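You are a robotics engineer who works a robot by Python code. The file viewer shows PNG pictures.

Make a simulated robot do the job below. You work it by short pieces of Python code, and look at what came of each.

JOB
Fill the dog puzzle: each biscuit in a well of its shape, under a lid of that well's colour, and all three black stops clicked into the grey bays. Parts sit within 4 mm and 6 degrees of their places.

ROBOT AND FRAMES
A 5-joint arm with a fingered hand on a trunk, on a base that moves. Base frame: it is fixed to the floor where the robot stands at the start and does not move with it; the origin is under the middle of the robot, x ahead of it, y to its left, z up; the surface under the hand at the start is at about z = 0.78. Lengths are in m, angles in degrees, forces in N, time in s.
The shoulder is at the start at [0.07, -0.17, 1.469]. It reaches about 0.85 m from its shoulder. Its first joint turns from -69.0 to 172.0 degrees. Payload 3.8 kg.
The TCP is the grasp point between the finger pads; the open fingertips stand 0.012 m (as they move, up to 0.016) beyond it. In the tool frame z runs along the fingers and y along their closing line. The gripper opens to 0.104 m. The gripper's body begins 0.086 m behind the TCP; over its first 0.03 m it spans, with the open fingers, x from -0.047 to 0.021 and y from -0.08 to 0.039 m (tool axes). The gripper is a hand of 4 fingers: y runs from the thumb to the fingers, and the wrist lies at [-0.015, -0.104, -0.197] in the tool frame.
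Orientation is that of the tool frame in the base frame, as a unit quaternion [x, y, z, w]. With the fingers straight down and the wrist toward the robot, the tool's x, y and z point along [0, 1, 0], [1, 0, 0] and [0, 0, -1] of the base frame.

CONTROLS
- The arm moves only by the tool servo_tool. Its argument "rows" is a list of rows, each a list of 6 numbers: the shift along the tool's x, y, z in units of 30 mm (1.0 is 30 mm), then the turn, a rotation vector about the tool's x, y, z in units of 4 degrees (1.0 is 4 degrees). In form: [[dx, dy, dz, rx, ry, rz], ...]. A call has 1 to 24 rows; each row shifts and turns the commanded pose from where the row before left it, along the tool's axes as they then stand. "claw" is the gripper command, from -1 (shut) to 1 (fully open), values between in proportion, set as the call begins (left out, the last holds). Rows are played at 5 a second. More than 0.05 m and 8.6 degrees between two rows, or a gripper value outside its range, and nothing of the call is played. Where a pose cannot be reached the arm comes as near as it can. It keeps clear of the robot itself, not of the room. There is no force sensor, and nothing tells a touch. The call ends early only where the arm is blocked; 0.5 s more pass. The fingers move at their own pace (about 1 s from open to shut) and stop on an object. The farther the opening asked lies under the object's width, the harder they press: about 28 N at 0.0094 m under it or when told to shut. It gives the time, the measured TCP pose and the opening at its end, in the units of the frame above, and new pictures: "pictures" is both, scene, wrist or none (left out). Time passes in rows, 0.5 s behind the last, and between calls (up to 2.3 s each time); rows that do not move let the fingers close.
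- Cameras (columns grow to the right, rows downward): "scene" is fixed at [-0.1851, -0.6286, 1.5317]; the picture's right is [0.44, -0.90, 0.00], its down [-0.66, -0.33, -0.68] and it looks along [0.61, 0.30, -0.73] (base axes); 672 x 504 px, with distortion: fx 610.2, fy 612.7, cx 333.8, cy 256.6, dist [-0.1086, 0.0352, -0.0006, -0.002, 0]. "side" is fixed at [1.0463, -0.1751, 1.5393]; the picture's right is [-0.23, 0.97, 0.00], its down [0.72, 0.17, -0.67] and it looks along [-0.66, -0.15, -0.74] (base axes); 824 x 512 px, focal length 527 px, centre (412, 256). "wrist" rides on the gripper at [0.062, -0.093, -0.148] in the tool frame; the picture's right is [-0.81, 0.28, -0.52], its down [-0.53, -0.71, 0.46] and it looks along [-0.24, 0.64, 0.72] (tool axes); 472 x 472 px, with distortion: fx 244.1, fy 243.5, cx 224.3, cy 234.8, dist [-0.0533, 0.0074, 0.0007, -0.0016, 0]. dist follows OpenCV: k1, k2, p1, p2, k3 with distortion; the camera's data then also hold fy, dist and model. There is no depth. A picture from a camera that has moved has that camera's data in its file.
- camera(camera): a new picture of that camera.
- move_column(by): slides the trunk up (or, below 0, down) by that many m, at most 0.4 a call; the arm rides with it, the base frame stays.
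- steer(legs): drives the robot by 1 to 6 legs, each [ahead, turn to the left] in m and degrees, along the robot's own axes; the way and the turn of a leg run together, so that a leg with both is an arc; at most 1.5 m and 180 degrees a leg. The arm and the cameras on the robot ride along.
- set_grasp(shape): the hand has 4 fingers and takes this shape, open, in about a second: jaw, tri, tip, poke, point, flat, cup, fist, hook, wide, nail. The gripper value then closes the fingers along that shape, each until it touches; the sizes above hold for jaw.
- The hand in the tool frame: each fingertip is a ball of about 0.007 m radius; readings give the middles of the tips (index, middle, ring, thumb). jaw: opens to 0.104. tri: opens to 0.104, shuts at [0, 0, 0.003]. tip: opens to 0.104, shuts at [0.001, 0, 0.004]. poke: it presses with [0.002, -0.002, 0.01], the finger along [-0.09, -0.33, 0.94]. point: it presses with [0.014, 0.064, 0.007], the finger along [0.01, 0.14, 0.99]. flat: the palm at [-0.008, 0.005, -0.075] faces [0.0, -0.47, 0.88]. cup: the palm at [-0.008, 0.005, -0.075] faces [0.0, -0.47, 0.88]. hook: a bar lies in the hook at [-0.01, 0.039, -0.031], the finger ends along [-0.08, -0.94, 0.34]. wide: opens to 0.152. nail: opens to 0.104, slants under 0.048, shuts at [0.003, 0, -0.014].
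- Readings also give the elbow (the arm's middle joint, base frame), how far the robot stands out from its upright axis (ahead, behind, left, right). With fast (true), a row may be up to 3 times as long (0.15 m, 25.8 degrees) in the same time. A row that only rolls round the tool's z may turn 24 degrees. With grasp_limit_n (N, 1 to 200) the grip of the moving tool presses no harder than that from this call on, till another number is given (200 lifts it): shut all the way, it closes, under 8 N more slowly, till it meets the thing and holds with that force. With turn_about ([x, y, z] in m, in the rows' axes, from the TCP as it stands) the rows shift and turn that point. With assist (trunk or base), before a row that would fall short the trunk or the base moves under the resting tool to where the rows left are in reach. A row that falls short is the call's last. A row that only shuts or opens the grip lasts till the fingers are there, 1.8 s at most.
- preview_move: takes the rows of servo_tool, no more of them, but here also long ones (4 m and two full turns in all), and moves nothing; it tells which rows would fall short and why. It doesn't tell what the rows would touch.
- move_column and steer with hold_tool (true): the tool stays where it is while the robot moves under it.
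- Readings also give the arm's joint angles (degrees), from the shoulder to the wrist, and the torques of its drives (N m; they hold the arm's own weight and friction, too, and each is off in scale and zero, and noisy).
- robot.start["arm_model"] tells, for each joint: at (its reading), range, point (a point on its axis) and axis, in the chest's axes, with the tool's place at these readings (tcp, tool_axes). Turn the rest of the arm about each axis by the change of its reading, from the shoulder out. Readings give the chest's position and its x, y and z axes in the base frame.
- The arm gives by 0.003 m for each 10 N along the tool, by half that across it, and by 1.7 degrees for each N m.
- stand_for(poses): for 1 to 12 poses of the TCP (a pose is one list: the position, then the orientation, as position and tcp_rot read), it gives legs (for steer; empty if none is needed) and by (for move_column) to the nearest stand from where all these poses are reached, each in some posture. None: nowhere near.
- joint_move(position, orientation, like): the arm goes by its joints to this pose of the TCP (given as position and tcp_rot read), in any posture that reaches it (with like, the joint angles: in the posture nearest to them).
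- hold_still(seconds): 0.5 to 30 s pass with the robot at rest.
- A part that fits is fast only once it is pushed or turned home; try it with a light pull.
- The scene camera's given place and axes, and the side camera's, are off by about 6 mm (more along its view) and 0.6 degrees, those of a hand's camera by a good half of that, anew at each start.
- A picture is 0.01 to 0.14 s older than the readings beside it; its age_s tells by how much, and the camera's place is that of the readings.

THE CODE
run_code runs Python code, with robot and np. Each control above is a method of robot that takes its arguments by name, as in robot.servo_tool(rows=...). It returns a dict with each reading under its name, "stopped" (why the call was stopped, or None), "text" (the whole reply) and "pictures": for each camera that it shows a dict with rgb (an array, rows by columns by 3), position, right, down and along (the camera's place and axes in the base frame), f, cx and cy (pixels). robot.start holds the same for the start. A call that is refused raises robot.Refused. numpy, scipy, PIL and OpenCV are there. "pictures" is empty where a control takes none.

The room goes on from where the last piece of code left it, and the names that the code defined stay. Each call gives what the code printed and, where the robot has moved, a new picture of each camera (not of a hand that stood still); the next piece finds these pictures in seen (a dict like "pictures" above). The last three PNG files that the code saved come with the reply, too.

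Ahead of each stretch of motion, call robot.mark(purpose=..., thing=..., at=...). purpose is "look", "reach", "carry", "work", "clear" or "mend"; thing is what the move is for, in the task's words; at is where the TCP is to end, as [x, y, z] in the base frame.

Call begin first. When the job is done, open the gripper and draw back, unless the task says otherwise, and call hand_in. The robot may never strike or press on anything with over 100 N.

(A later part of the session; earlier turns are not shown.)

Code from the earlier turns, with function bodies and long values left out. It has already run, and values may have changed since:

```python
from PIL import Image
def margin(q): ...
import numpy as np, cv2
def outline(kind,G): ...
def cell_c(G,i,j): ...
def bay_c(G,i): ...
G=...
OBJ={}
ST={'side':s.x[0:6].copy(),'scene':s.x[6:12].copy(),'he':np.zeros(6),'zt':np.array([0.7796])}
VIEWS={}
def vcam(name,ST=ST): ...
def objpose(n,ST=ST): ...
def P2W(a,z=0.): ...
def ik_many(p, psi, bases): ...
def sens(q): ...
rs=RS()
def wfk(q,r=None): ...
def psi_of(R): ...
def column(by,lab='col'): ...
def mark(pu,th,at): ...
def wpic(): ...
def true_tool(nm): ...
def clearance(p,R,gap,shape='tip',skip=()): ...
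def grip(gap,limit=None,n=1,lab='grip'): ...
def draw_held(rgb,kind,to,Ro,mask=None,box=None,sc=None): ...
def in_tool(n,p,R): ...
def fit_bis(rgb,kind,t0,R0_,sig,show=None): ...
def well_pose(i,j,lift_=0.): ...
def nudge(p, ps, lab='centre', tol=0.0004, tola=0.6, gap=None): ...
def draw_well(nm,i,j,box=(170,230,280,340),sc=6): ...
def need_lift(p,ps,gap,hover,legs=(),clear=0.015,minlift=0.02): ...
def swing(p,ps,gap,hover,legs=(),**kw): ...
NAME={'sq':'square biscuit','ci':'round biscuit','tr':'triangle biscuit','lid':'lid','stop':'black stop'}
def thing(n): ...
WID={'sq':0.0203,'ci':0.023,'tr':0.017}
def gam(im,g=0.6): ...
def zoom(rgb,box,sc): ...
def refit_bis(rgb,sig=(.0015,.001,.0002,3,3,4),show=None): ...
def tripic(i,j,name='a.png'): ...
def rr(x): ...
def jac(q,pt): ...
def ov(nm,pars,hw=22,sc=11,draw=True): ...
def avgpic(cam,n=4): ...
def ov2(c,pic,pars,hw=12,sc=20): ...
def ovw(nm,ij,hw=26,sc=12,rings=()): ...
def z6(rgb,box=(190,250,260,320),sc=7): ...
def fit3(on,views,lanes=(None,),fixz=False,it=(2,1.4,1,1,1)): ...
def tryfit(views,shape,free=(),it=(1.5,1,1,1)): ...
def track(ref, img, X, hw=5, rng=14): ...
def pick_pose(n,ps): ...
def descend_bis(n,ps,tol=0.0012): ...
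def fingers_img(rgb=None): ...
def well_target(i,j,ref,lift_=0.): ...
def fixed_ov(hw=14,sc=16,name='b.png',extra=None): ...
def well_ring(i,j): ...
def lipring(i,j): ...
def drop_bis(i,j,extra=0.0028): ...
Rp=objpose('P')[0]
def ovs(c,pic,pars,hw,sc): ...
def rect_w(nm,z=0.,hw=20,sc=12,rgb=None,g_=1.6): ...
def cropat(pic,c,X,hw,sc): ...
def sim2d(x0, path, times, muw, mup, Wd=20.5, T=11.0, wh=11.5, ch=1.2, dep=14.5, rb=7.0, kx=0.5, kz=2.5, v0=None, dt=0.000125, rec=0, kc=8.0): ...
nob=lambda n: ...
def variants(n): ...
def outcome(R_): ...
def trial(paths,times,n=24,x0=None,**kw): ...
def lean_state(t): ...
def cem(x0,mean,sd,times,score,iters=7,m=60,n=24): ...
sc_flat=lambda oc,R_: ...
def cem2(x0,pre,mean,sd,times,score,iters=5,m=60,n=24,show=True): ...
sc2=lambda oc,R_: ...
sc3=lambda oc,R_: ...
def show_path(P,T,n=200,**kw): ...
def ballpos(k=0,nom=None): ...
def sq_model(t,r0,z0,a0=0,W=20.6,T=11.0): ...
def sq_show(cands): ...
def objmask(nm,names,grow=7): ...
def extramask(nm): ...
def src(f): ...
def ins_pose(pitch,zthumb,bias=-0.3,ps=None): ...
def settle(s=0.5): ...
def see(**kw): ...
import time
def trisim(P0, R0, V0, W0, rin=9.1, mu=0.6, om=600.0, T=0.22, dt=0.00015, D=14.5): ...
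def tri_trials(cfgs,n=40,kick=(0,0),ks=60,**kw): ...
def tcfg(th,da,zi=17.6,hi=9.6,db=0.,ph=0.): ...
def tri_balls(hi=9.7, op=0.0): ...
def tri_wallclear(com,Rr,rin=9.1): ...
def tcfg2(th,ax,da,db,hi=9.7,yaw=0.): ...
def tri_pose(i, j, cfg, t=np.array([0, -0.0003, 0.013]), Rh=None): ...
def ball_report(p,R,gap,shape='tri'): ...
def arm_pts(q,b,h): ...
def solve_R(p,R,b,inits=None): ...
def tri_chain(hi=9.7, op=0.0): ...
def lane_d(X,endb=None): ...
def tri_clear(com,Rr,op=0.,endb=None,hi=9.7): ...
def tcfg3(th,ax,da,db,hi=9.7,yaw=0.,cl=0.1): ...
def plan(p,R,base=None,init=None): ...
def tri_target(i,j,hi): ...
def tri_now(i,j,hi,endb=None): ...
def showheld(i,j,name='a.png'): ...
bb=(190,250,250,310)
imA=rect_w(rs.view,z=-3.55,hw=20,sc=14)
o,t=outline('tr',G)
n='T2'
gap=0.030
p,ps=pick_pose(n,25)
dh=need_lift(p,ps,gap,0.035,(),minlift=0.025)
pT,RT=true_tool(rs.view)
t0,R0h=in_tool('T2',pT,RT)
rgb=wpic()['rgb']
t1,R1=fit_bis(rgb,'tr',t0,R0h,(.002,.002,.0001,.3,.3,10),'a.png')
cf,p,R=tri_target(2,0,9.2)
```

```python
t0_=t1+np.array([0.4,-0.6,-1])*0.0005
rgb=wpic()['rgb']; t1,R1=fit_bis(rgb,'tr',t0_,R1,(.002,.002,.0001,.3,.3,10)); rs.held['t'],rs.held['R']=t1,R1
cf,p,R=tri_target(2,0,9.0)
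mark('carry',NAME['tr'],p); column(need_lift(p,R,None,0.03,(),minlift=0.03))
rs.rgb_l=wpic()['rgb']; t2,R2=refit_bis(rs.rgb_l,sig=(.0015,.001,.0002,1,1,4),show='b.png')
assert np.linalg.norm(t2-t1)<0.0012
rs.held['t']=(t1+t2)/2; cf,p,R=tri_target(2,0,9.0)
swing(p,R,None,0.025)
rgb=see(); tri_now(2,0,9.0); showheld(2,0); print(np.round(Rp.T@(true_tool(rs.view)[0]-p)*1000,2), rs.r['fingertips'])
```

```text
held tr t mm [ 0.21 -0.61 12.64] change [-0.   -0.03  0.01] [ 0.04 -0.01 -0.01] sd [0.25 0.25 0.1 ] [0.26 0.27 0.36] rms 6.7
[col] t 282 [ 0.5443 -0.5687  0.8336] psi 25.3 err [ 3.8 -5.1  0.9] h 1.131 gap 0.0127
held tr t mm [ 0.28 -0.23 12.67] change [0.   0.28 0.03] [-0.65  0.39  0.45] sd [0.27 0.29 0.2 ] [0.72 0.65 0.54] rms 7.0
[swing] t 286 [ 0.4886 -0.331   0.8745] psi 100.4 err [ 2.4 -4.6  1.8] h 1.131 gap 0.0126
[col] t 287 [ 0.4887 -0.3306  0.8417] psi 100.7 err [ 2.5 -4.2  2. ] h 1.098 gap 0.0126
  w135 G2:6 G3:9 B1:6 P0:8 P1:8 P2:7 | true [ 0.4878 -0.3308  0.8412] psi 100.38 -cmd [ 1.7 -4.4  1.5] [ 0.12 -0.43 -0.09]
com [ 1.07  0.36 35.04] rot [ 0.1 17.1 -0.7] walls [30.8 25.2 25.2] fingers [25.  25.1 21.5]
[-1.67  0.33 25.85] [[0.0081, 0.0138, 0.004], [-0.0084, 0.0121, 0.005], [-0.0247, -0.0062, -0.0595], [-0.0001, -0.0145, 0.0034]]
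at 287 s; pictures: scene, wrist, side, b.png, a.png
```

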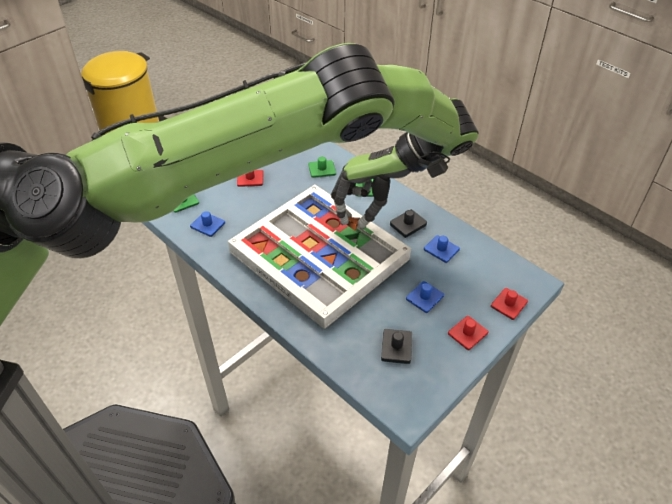

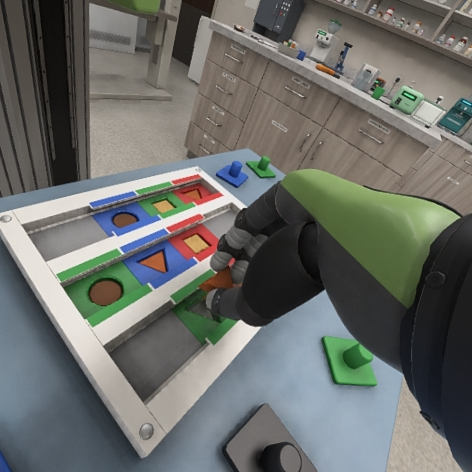

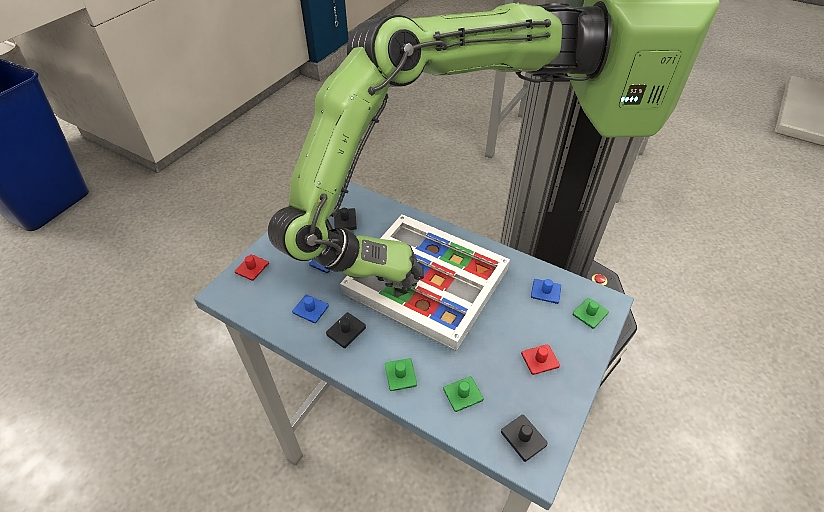

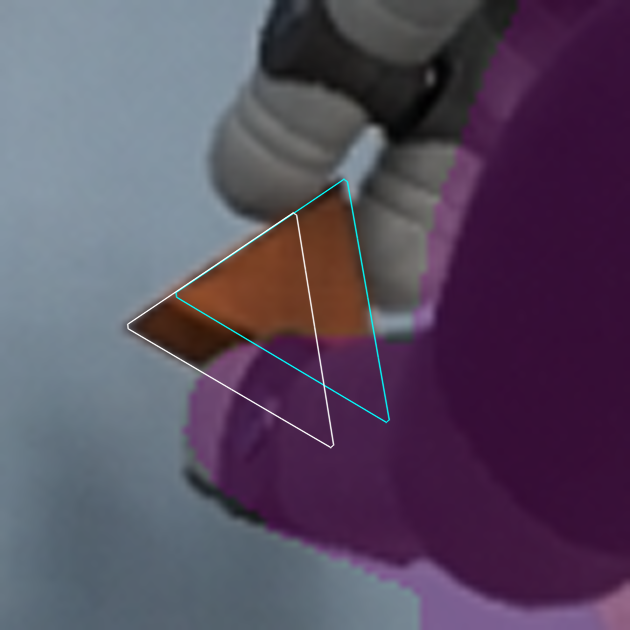

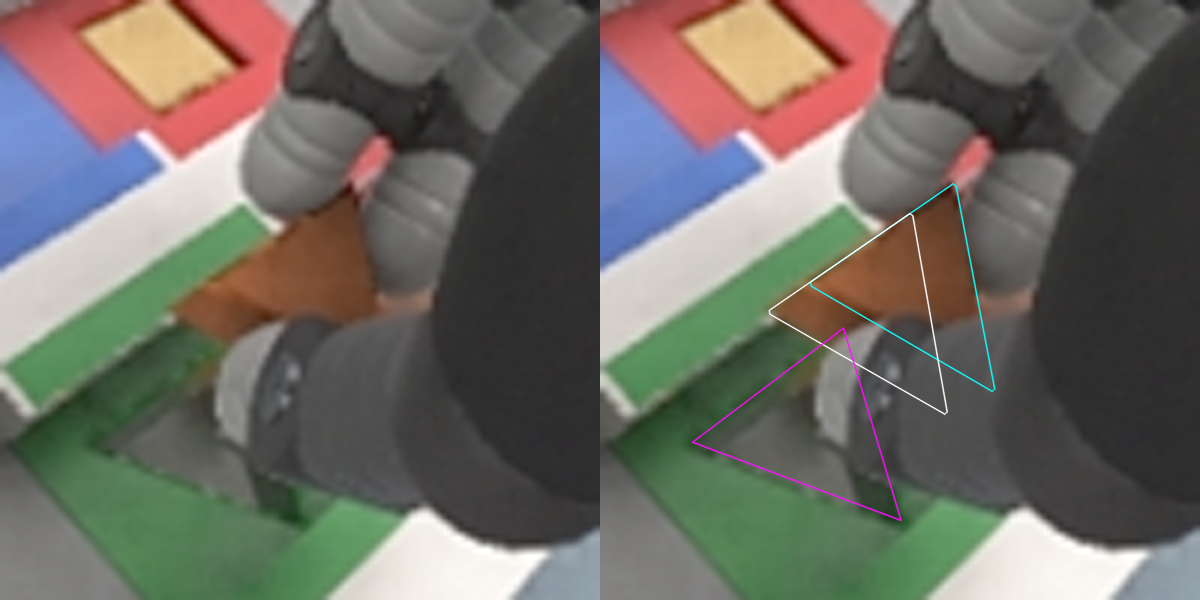

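```python
rs.held['t']=t2.copy(); cf,p,R=tri_target(2,0,9.0); p=p+Rp@[0,0.0002,0]
rgb0=VIEWS[rs.view]['cam'].rgb
column(nudge(p,R)+0.0002)
rgb=see(); com1,Rr1=tri_now(2,0,9.0); print(np.round(Rp.T@(true_tool(rs.view)[0]-p)*1000,2), rs.r['fingertips'],rs.r['position'])
t3,R3=refit_bis(rgb,sig=(.0015,.001,.0002,1,1,4))
Image.fromarray(gam(np.hstack([zoom(rgb0,bb,12),draw_well(rs.view,2,0,box=bb,sc=12)]),0.7)).save('a.png')
```

```text
correction mm [ 1.62 -0.82] deg 0.02
[centre] t 288 [ 0.4922 -0.331   0.8459] psi 100.4 err [ 4.4 -3.8  0.6] h 1.098 gap 0.0126
[col] t 289 [ 0.4915 -0.3316  0.8149] psi 100.4 err [ 3.7 -4.3  1.6] h 1.066 gap 0.0123
  w136 K2:8 G3:9 B1:7 P0:8 P1:8 P2:8 | true [ 0.49   -0.3315  0.8154] psi 100.31 -cmd [ 2.2 -4.3  2. ] [ 0.03 -0.43 -0.17]
com [3.14 0.49 9.27] rot [-0.2 17.5 -0.8] walls [7.1 0.9 0.5] fingers [0.4 3.9 0.5]
[0.44 0.3  0.07] [[0.0084, 0.0123, 0.0049], [-0.0084, 0.0121, 0.005], [-0.0247, -0.0062, -0.0595], [-0.0001, -0.0145, 0.0034]] [0.4914, -0.3317, 0.8145]
held tr t mm [ 0.35 -0.13 12.7 ] change [0.09 0.13 0.03] [ 0.25 -0.15  1.19] sd [0.25 0.3  0.2 ] [0.81 0.87 0.67] rms 5.6
at 290 s; pictures: scene, wrist, side, a.png
```

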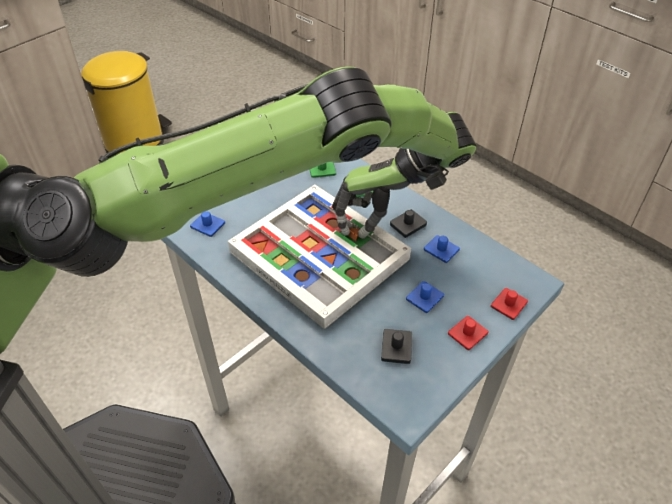

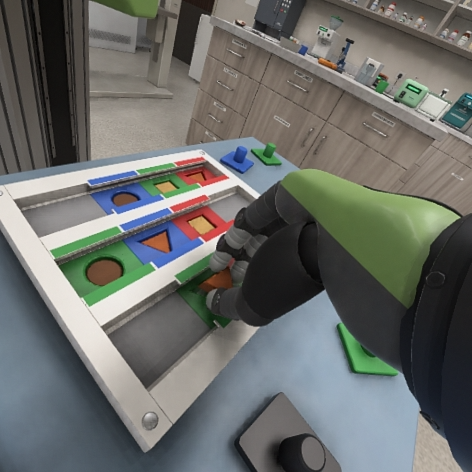

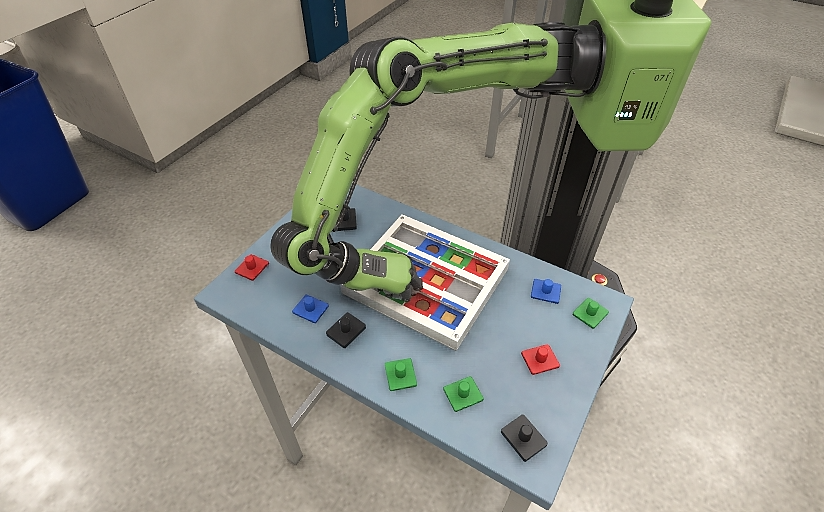

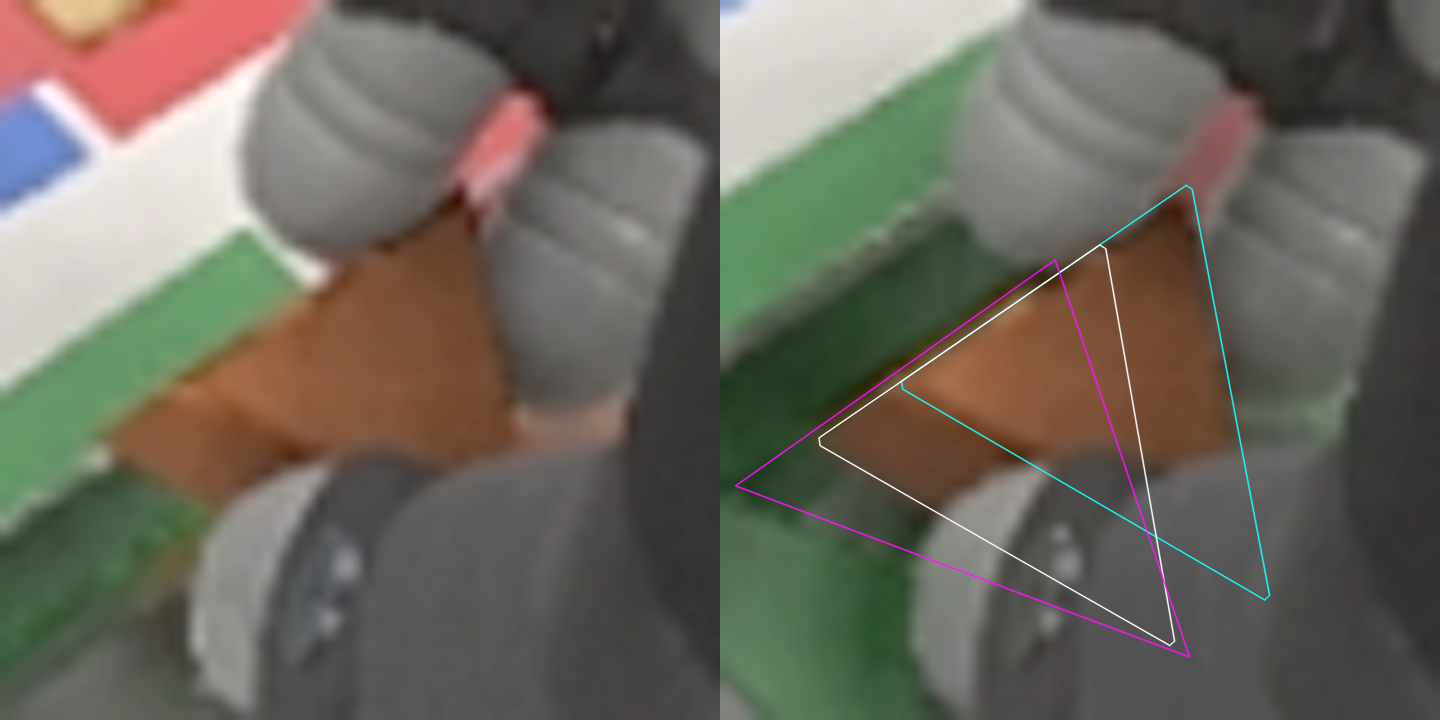

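```python
k=rs.held['kind']; mark('clear',NAME[k],wfk(rs.q)[0]+rs.dp); grip(WID[k]+0.005); rs.held=None; rs.filled.append((2,0))
rs.dp0=rs.dp.copy(); rs.dp0[2]=0.0012; tripic(2,0)
wp=well_pose(2,0); imA=rect_w(rs.view,z=-3.55,hw=20,sc=14)
o,t=outline('tr',G); cv2.polylines(imA,[np.int32(np.c_[(20+o[:,0]*1000)*14,(20-o[:,1]*1000)*14])],True,(0,255,255),1); Image.fromarray(imA).save('b.png')
```

```text
[grip] t 291 [ 0.4912 -0.3316  0.8147] psi 100.4 err [ 3.4 -4.4  1.4] h 1.066 gap 0.0206
[0.0088, 0.0172, 0.004] [-0.0084, 0.0164, 0.0037] [0.0012, -0.0176, 0.0029]
  w137 K2:8 G3:8 B1:7 P0:8 P1:8 P2:8 | true [ 0.4897 -0.3315  0.8156] psi 100.29 -cmd [ 1.9 -4.3  2.3] [-0.01 -0.47 -0.2 ]
at 291 s; pictures: scene, wrist, side, a.png, b.png
```

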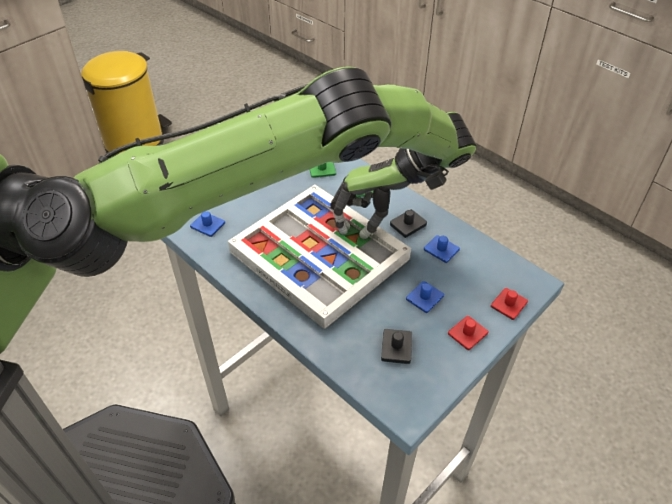

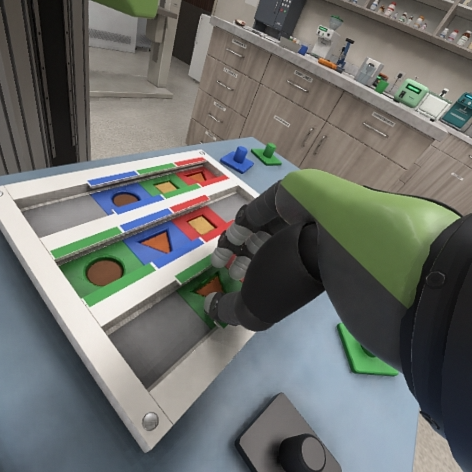

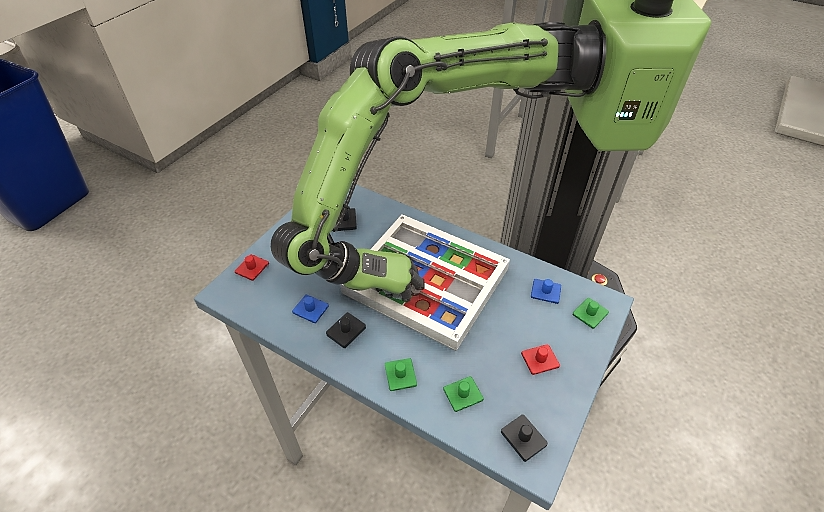

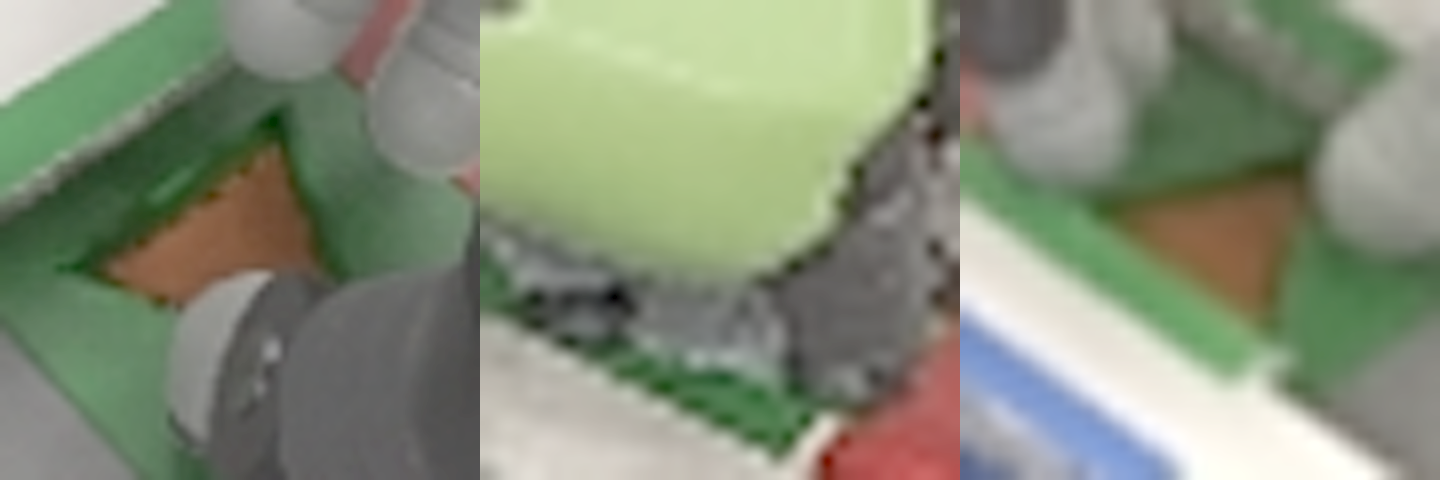

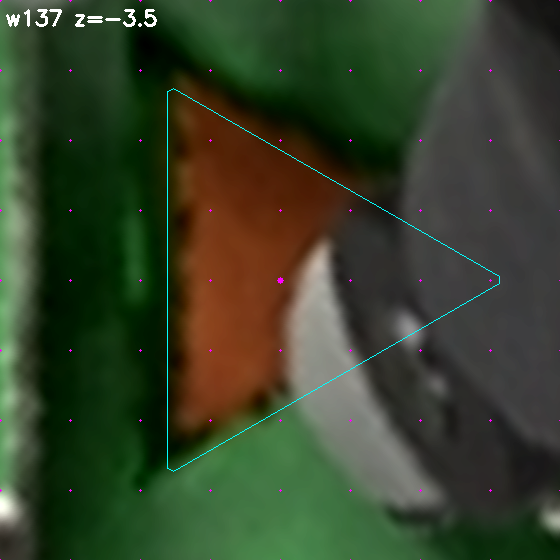

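```python
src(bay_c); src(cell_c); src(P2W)
def crop(v,c,hw,sc,g=0.8):
    u,w=np.round(vcam(v).proj(c)).astype(int); im=np.pad(VIEWS[v]['cam'].rgb,((100,100),(100,100),(0,0))); return gam(zoom(im,(u+100-hw,w+100-hw,u+100+hw,w+100+hw),sc),g)
B1=P2W(bay_c(G,1),G['top']-0.005); B2=P2W(bay_c(G,2),G['top']-0.005)
Image.fromarray(np.vstack([np.hstack([crop('w127',B1,50,7),crop('w122',B1,50,7)]),np.hstack([crop('w136',B2,50,7),crop('w120',B1,50,7)])])).save('a.png')
Image.fromarray(np.hstack([crop('w134',objpose('R2')[1]+[0,0,0.005],60,6),crop('w123',objpose('B1')[1]+[0,0,0.005],60,6)])).save('b.png')
Image.fromarray(np.hstack([crop('w136',objpose('K2')[1]+[0,0,0.005],60,6,0.5),crop('w134',objpose('K2')[1]+[0,0,0.005],40,9,0.5)])).save('c.png')
```

```text
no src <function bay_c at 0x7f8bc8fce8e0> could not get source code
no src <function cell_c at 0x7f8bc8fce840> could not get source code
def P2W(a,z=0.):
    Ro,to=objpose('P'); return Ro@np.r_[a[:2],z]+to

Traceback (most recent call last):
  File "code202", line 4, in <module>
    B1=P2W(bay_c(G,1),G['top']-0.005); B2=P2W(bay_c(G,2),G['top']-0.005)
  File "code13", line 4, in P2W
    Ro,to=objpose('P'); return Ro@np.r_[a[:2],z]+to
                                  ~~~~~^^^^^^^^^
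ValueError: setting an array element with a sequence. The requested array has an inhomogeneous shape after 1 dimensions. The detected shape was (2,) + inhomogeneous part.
at 291 s; pictures: none, as the robot has not moved
```

```python
print([bay_c(G,i) for i in range(3)],[cell_c(G,2,j) for j in range(3)])
B1=P2W(bay_c(G,1)[0],G['top']-0.005); B2=P2W(bay_c(G,2)[0],G['top']-0.005)
Image.fromarray(np.vstack([np.hstack([crop('w127',B1,50,7),crop('w122',B1,50,7)]),np.hstack([crop('w136',B2,50,7),crop('w120',B1,50,7)])])).save('a.png')
Image.fromarray(np.hstack([crop('w134',objpose('R2')[1]+[0,0,0.005],60,6),crop('w123',objpose('B1')[1]+[0,0,0.005],60,6)])).save('b.png')
Image.fromarray(np.hstack([crop('w136',objpose('K2')[1]+[0,0,0.005],60,6,0.5),crop('w134',objpose('K2')[1]+[0,0,0.005],40,9,0.5)])).save('c.png')
```

```text
[(array([-0.0618, -0.0755]), 0.0557287025203696), (array([0.    , 0.0755]), 0.0557287025203696), (array([ 0.0618, -0.0755]), 0.0557287025203696)] [array([ 0.0618, -0.0224]), array([0.0618, 0.0279]), array([0.0618, 0.0782])]
at 291 s; pictures: a.png, b.png, c.png
```

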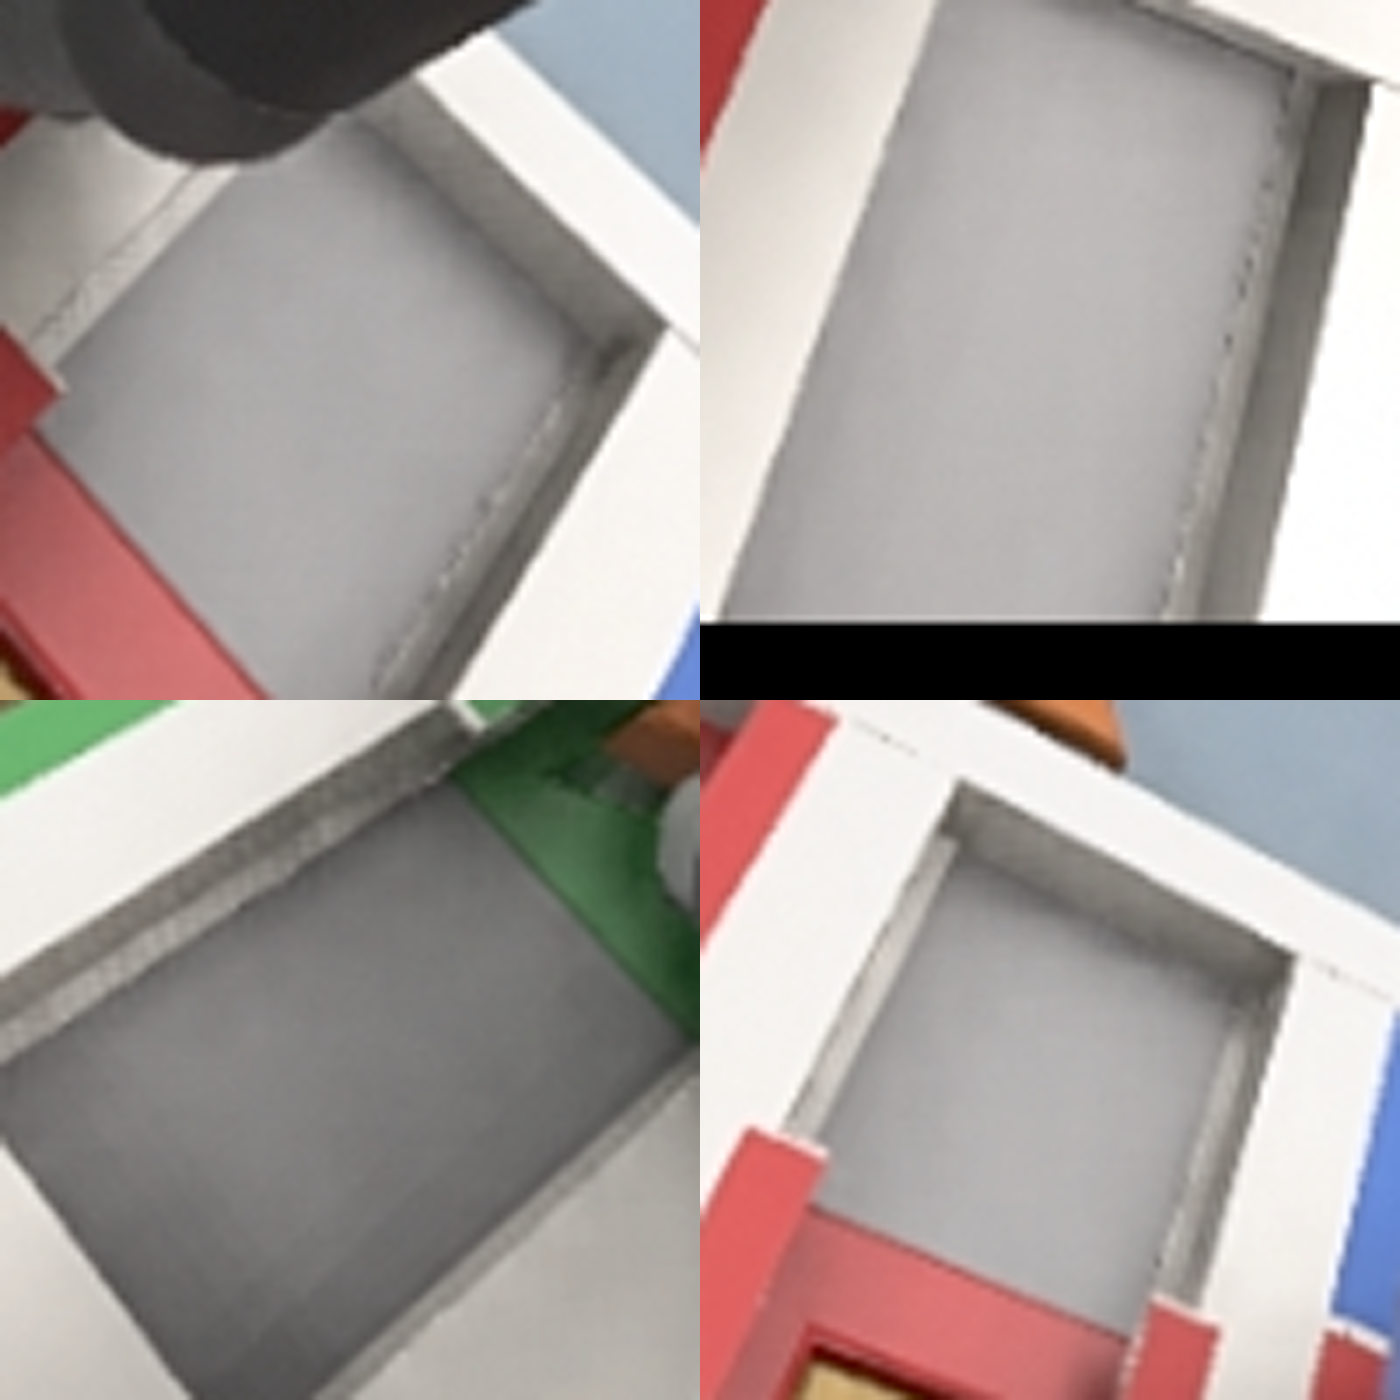

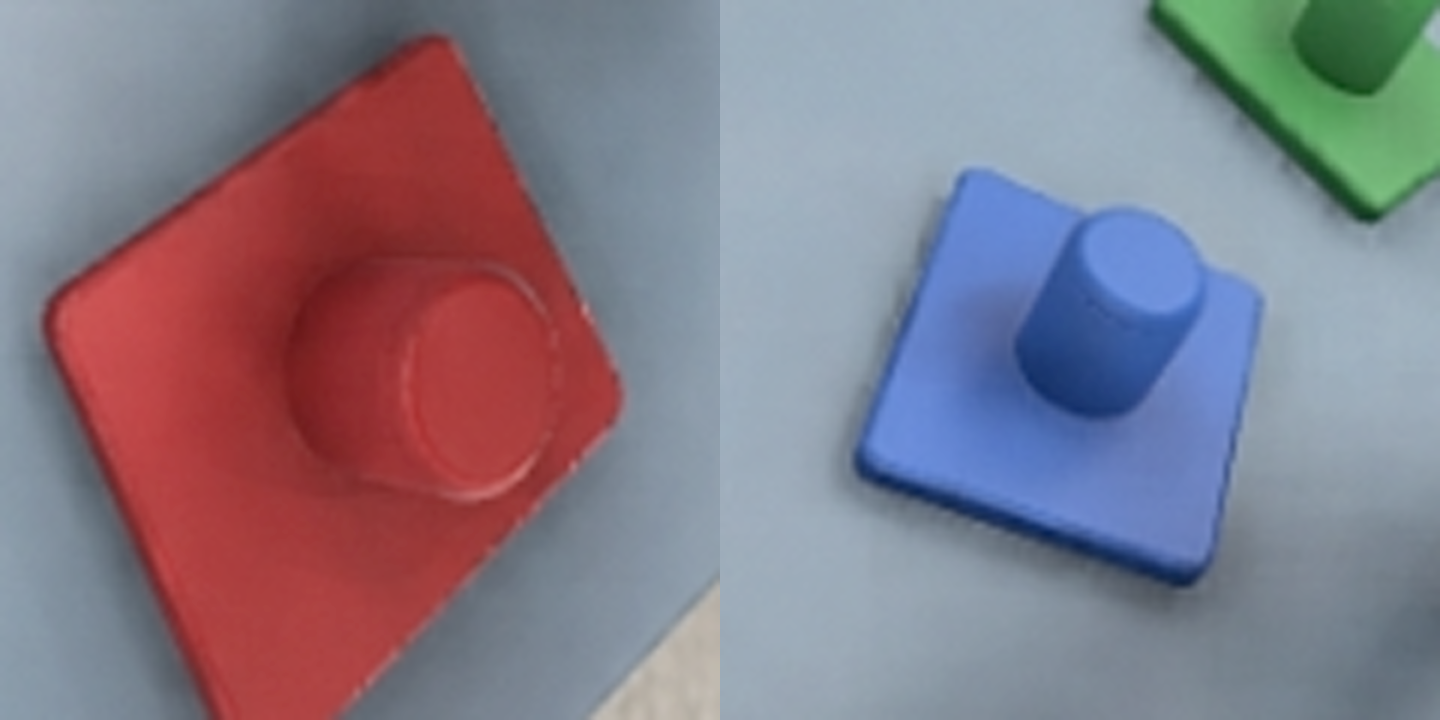

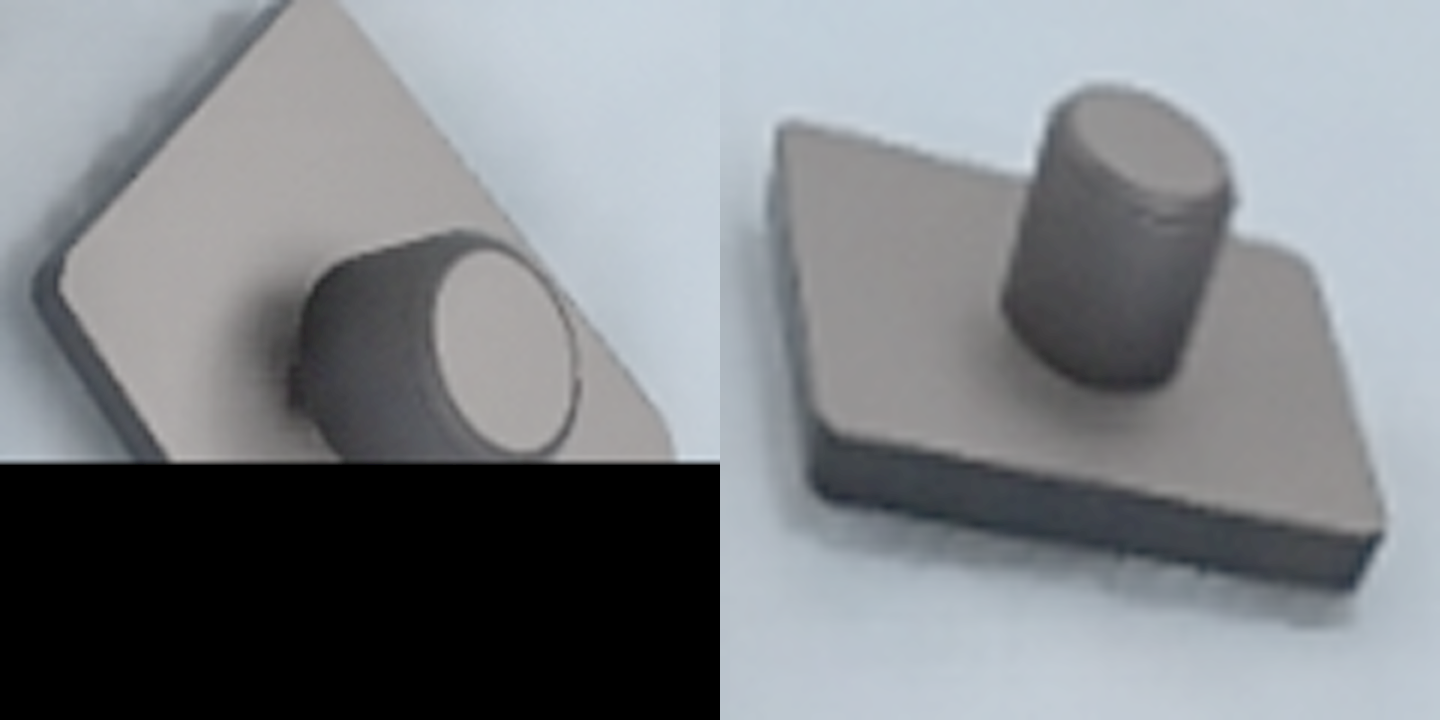

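```python
from scipy.ndimage import map_coordinates, gaussian_filter1d
RoP,toP=objpose('P'); FL=G['top']-G['dF']
def bay_prof(v,i,side,z0=5.):
    c=vcam(v); bc=bay_c(G,i)[0]; aa=np.arange(8,40,0.1)*side; bs=np.arange(-14,14.1,1.0); A_,B_=np.meshgrid(aa,bs)
    X=np.c_[bc[0]+A_.ravel()/1000,bc[1]+B_.ravel()/1000,np.full(A_.size,FL+z0/1000)]@RoP.T+toP
    if ((X-c.p)@c.R[:,2]).min()<0.05: return None
    uv=c.proj(X); H_,W_=VIEWS[v]['cam'].rgb.shape[:2]
    if uv.min()<2 or uv[:,0].max()>W_-3 or uv[:,1].max()>H_-3: return None
    m=VIEWS[v]['mask']
    if m is not None and m[np.round(uv[:,1]).astype(int),np.round(uv[:,0]).astype(int)].mean()>0.02: return None
    g=map_coordinates(VIEWS[v]['cam'].rgb.astype(float).mean(2),[uv[:,1],uv[:,0]],order=3).reshape(A_.shape).mean(0)
    cp=(RoP.T@(c.p-toP)-[bc[0],bc[1],FL])*1000
    return np.abs(aa),g,cp[0]*side,cp[2],np.linalg.norm(cp)
rows=[]
for v in VIEWS:
    if VIEWS[v]['typ']!='wrist': continue
    for i in range(3):
        for side in (1,-1):
            o=bay_prof(v,i,side)
            if o is not None and o[4]<300: rows.append(((22.3-o[2])/(o[3]-5),v,i,side,o))
rows.sort(key=lambda x:x[0]); print(len(rows),[round(r[0],2) for r in rows][::8])
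im=np.zeros((700,1280),np.uint8); sl=np.linspace(-0.7,1.4,700); ks=np.array([r[0] for r in rows])
for y,s_ in enumerate(sl):
    k=np.argmin(np.abs(ks-s_))
    if abs(ks[k]-s_)<0.03: g=rows[k][4][1]; im[y]=np.repeat(np.clip((g-g.min())/(g.max()-g.min())*255,0,255),4)
im=np.dstack([im]*3).copy()
for a in range(10,40,2): cv2.line(im,((a-8)*40,0),((a-8)*40,10),(255,0,0)); cv2.putText(im,str(a),((a-8)*40-8,25),0,0.45,(255,0,0))
for s_ in np.arange(-0.6,1.4,0.2): cv2.putText(im,'%.1f'%s_,(2,int((s_+0.7)/2.1*700)+4),0,0.45,(0,255,0))
Image.fromarray(im).save('a.png')
```

```text
323 [np.float64(-1.32), np.float64(-1.07), np.float64(-0.76), np.float64(-0.5), np.float64(-0.48), np.float64(-0.44), np.float64(-0.4), np.float64(-0.33), np.float64(-0.28), np.float64(-0.24), np.float64(-0.19), np.float64(-0.15), np.float64(-0.11), np.float64(-0.09), np.float64(-0.08), np.float64(-0.04), np.float64(0.05), np.float64(0.11), np.float64(0.12), np.float64(0.13), np.float64(0.14), np.float64(0.15), np.float64(0.15), np.float64(0.17), np.float64(0.19), np.float64(0.25), np.float64(0.29), np.float64(0.33), np.float64(0.36), np.float64(0.38), np.float64(0.4), np.float64(0.44), np.float64(0.5), np.float64(0.67), np.float64(0.71), np.float64(0.76), np.float64(0.78), np.float64(0.81), np.float64(1.01), np.float64(1.32), np.float64(1.5)]
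at 291 s; pictures: a.png
```

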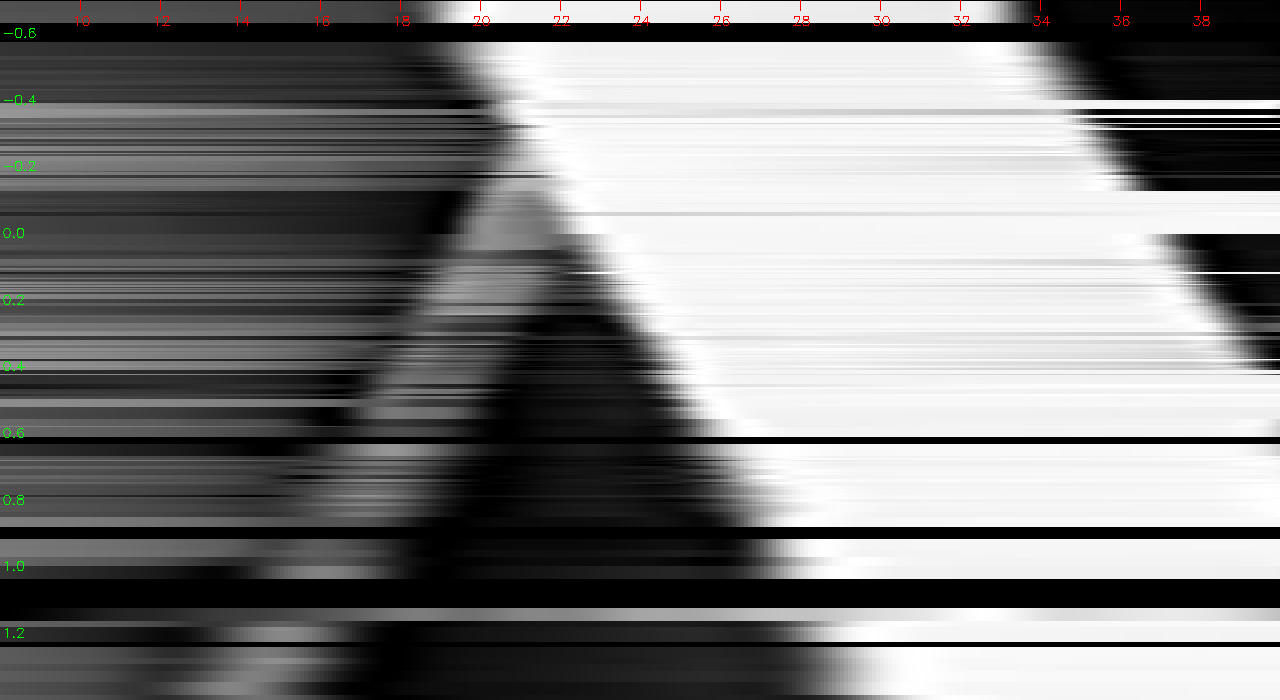

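```python
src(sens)
SG=[1,-1,1]  # push direction along the lane
def bay_w(i,z=0.,db=0.): return P2W(bay_c(G,i)[0]+[0,db*SG[i]],FL+z)
THS=np.arange(-30,81,5); PSS=np.arange(-40,161,10)
t_=time.time()
for i in range(3):
    print('lane',i)
    for ps in PSS:
        B_=[[0,0,t] for t in THS]; H0,Q0=ik_many(bay_w(i,0.025),ps,B_); H1,Q1=ik_many(bay_w(i,0.025,0.054),ps,B_); s=''
        for t,h0_,h1_,q0_,q1_ in zip(THS,H0,H1,Q0,Q1):
            if np.isnan(h0_) or np.isnan(h1_) or min(margin(q0_),margin(q1_))<3: continue
            sr=np.linalg.norm(sens((q0_+q1_)/2)[3:5]); s+=' %d:(h%.2f r%.1f L%.0f)'%(t,h0_,sr,abs(h1_-h0_)*1000/sr)
        if s: print('  psi',ps,s)
print(time.time()-t_)
```

```text
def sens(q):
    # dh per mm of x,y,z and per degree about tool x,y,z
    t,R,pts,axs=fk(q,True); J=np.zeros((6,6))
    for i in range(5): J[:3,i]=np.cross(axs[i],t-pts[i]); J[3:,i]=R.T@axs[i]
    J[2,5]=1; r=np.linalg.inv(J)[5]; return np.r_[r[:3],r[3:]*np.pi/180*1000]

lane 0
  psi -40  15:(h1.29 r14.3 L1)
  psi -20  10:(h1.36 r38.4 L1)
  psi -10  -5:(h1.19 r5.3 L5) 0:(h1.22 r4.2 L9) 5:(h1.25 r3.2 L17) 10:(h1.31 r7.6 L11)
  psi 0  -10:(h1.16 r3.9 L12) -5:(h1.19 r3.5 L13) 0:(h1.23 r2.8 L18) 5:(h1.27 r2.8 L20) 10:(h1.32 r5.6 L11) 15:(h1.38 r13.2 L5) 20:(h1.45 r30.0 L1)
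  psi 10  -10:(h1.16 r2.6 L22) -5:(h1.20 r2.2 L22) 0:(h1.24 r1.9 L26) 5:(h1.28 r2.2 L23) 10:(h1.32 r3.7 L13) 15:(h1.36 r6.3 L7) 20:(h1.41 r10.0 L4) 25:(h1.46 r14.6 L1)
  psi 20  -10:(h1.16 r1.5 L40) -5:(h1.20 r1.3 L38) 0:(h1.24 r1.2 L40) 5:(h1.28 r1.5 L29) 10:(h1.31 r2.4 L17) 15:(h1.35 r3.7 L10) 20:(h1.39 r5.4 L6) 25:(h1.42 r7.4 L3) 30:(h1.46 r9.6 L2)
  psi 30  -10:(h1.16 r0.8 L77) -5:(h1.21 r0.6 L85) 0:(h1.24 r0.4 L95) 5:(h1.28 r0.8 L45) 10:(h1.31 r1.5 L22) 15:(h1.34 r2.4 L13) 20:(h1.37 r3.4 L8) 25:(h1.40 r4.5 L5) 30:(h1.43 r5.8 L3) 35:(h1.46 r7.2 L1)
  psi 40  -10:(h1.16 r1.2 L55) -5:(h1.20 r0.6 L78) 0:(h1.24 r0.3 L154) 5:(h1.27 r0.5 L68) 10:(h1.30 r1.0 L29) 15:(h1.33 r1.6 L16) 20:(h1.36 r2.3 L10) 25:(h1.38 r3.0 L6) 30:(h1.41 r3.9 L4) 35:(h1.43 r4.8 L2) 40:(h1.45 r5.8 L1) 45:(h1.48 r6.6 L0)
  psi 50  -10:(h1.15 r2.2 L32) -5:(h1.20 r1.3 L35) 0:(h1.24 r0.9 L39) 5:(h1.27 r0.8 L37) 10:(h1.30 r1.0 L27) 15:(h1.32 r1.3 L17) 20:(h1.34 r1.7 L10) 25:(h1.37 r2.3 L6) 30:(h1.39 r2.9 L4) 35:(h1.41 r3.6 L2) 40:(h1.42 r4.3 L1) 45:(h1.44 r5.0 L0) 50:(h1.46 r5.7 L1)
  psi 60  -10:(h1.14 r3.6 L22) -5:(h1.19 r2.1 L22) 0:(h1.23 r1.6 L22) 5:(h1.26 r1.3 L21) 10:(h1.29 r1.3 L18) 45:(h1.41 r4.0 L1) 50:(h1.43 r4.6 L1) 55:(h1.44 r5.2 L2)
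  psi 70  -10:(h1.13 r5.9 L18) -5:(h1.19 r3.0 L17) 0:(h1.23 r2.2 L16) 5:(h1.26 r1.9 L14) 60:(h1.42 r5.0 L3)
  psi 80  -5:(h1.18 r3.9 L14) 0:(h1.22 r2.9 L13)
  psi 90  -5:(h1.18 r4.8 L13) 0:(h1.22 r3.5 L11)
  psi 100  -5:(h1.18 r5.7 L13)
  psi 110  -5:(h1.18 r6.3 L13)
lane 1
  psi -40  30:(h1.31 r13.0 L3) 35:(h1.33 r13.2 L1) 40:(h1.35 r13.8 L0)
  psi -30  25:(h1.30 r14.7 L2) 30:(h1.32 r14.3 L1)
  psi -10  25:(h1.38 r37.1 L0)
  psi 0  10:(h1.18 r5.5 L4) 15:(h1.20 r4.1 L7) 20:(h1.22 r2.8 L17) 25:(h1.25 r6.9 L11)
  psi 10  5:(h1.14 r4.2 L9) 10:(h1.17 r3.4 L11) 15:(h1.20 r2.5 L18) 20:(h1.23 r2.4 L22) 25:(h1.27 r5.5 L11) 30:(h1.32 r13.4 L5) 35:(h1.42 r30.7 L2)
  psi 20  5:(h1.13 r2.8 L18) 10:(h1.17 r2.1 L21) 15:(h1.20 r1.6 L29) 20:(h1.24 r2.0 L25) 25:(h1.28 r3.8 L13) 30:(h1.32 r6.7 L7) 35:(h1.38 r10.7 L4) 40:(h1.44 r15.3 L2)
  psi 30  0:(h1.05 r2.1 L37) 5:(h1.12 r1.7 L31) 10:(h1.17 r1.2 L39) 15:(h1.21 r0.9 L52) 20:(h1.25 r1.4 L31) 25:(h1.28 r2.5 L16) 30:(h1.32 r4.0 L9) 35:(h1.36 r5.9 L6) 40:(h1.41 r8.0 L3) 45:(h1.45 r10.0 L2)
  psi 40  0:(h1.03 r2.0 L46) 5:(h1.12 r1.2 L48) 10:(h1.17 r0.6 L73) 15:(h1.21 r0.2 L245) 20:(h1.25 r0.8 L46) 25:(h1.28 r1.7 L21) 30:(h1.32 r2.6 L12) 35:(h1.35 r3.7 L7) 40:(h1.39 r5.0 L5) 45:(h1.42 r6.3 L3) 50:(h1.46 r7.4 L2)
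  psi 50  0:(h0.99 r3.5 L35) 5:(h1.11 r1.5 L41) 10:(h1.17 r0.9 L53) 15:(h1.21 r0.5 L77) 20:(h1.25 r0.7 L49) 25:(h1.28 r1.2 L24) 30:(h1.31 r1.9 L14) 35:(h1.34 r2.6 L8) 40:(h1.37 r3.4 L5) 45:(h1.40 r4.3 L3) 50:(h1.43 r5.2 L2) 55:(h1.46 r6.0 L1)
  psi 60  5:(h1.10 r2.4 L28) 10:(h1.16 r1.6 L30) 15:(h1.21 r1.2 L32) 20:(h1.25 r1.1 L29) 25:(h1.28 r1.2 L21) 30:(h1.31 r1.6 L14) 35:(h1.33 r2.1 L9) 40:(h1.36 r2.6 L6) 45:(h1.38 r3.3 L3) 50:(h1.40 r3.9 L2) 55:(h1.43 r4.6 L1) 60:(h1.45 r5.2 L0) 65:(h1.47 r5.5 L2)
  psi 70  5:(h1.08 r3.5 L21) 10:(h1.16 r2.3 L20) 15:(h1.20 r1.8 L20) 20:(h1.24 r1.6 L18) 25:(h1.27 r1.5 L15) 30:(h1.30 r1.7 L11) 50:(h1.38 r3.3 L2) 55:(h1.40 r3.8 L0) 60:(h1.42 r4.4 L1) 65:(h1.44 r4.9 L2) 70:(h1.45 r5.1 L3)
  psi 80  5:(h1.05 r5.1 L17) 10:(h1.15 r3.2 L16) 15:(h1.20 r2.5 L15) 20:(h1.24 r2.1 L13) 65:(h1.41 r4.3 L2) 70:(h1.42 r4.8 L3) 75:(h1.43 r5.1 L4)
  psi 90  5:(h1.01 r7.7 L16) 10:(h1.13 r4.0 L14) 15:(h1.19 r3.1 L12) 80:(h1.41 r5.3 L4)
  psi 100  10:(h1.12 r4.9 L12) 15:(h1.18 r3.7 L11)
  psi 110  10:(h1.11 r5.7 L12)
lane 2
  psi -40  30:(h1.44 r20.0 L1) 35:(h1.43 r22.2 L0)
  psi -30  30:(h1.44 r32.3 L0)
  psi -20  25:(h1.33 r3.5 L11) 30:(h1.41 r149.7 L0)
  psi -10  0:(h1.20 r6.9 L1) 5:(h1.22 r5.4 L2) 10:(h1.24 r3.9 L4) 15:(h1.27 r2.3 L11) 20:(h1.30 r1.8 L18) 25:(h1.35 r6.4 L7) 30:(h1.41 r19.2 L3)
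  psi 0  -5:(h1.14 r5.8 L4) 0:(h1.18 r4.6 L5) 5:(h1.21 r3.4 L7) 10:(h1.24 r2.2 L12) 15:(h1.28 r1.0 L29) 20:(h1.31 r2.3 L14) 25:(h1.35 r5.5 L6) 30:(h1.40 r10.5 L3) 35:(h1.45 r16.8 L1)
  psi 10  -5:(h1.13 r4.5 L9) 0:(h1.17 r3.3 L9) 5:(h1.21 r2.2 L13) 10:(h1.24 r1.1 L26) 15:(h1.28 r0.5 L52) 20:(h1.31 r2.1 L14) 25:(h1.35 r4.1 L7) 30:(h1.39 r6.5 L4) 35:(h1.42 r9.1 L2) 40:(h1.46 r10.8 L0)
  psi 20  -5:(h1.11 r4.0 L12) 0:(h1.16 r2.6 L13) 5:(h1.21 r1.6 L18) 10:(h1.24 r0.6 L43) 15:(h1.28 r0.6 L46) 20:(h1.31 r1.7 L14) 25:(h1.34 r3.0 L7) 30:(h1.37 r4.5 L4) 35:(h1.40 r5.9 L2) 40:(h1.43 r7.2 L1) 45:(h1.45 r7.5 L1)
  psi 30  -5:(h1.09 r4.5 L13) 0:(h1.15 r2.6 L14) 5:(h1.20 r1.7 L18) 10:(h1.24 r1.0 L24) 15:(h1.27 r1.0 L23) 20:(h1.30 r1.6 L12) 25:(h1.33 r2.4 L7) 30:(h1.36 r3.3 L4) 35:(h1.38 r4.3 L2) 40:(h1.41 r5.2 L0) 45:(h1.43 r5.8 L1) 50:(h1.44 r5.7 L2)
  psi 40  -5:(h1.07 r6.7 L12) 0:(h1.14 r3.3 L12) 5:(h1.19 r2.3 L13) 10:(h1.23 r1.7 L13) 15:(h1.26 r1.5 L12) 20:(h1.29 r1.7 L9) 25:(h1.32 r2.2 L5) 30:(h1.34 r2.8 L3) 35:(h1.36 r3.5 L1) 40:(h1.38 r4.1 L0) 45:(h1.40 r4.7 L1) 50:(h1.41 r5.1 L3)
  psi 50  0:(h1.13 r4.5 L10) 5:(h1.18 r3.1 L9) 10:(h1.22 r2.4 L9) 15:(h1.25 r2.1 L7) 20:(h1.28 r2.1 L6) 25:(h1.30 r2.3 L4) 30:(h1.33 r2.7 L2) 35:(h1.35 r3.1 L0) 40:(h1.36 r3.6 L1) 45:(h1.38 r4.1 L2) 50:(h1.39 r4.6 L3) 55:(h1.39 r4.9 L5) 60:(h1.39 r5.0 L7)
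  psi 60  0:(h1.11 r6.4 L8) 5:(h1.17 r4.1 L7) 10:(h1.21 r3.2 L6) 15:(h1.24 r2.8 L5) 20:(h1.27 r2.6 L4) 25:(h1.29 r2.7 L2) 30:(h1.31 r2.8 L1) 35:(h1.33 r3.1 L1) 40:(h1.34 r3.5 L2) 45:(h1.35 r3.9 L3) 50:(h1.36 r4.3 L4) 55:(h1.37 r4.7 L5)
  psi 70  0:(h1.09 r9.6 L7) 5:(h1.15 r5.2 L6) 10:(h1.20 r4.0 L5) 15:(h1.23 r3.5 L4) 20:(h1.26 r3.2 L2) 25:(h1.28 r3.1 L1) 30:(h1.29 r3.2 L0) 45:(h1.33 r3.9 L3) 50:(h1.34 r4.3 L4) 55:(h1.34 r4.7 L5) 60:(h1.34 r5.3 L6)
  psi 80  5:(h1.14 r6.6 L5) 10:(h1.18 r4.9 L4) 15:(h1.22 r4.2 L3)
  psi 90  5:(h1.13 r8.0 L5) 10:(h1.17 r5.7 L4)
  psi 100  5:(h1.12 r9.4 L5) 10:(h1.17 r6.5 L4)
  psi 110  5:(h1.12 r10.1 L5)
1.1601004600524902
at 291 s; pictures: none, as the robot has not moved
```

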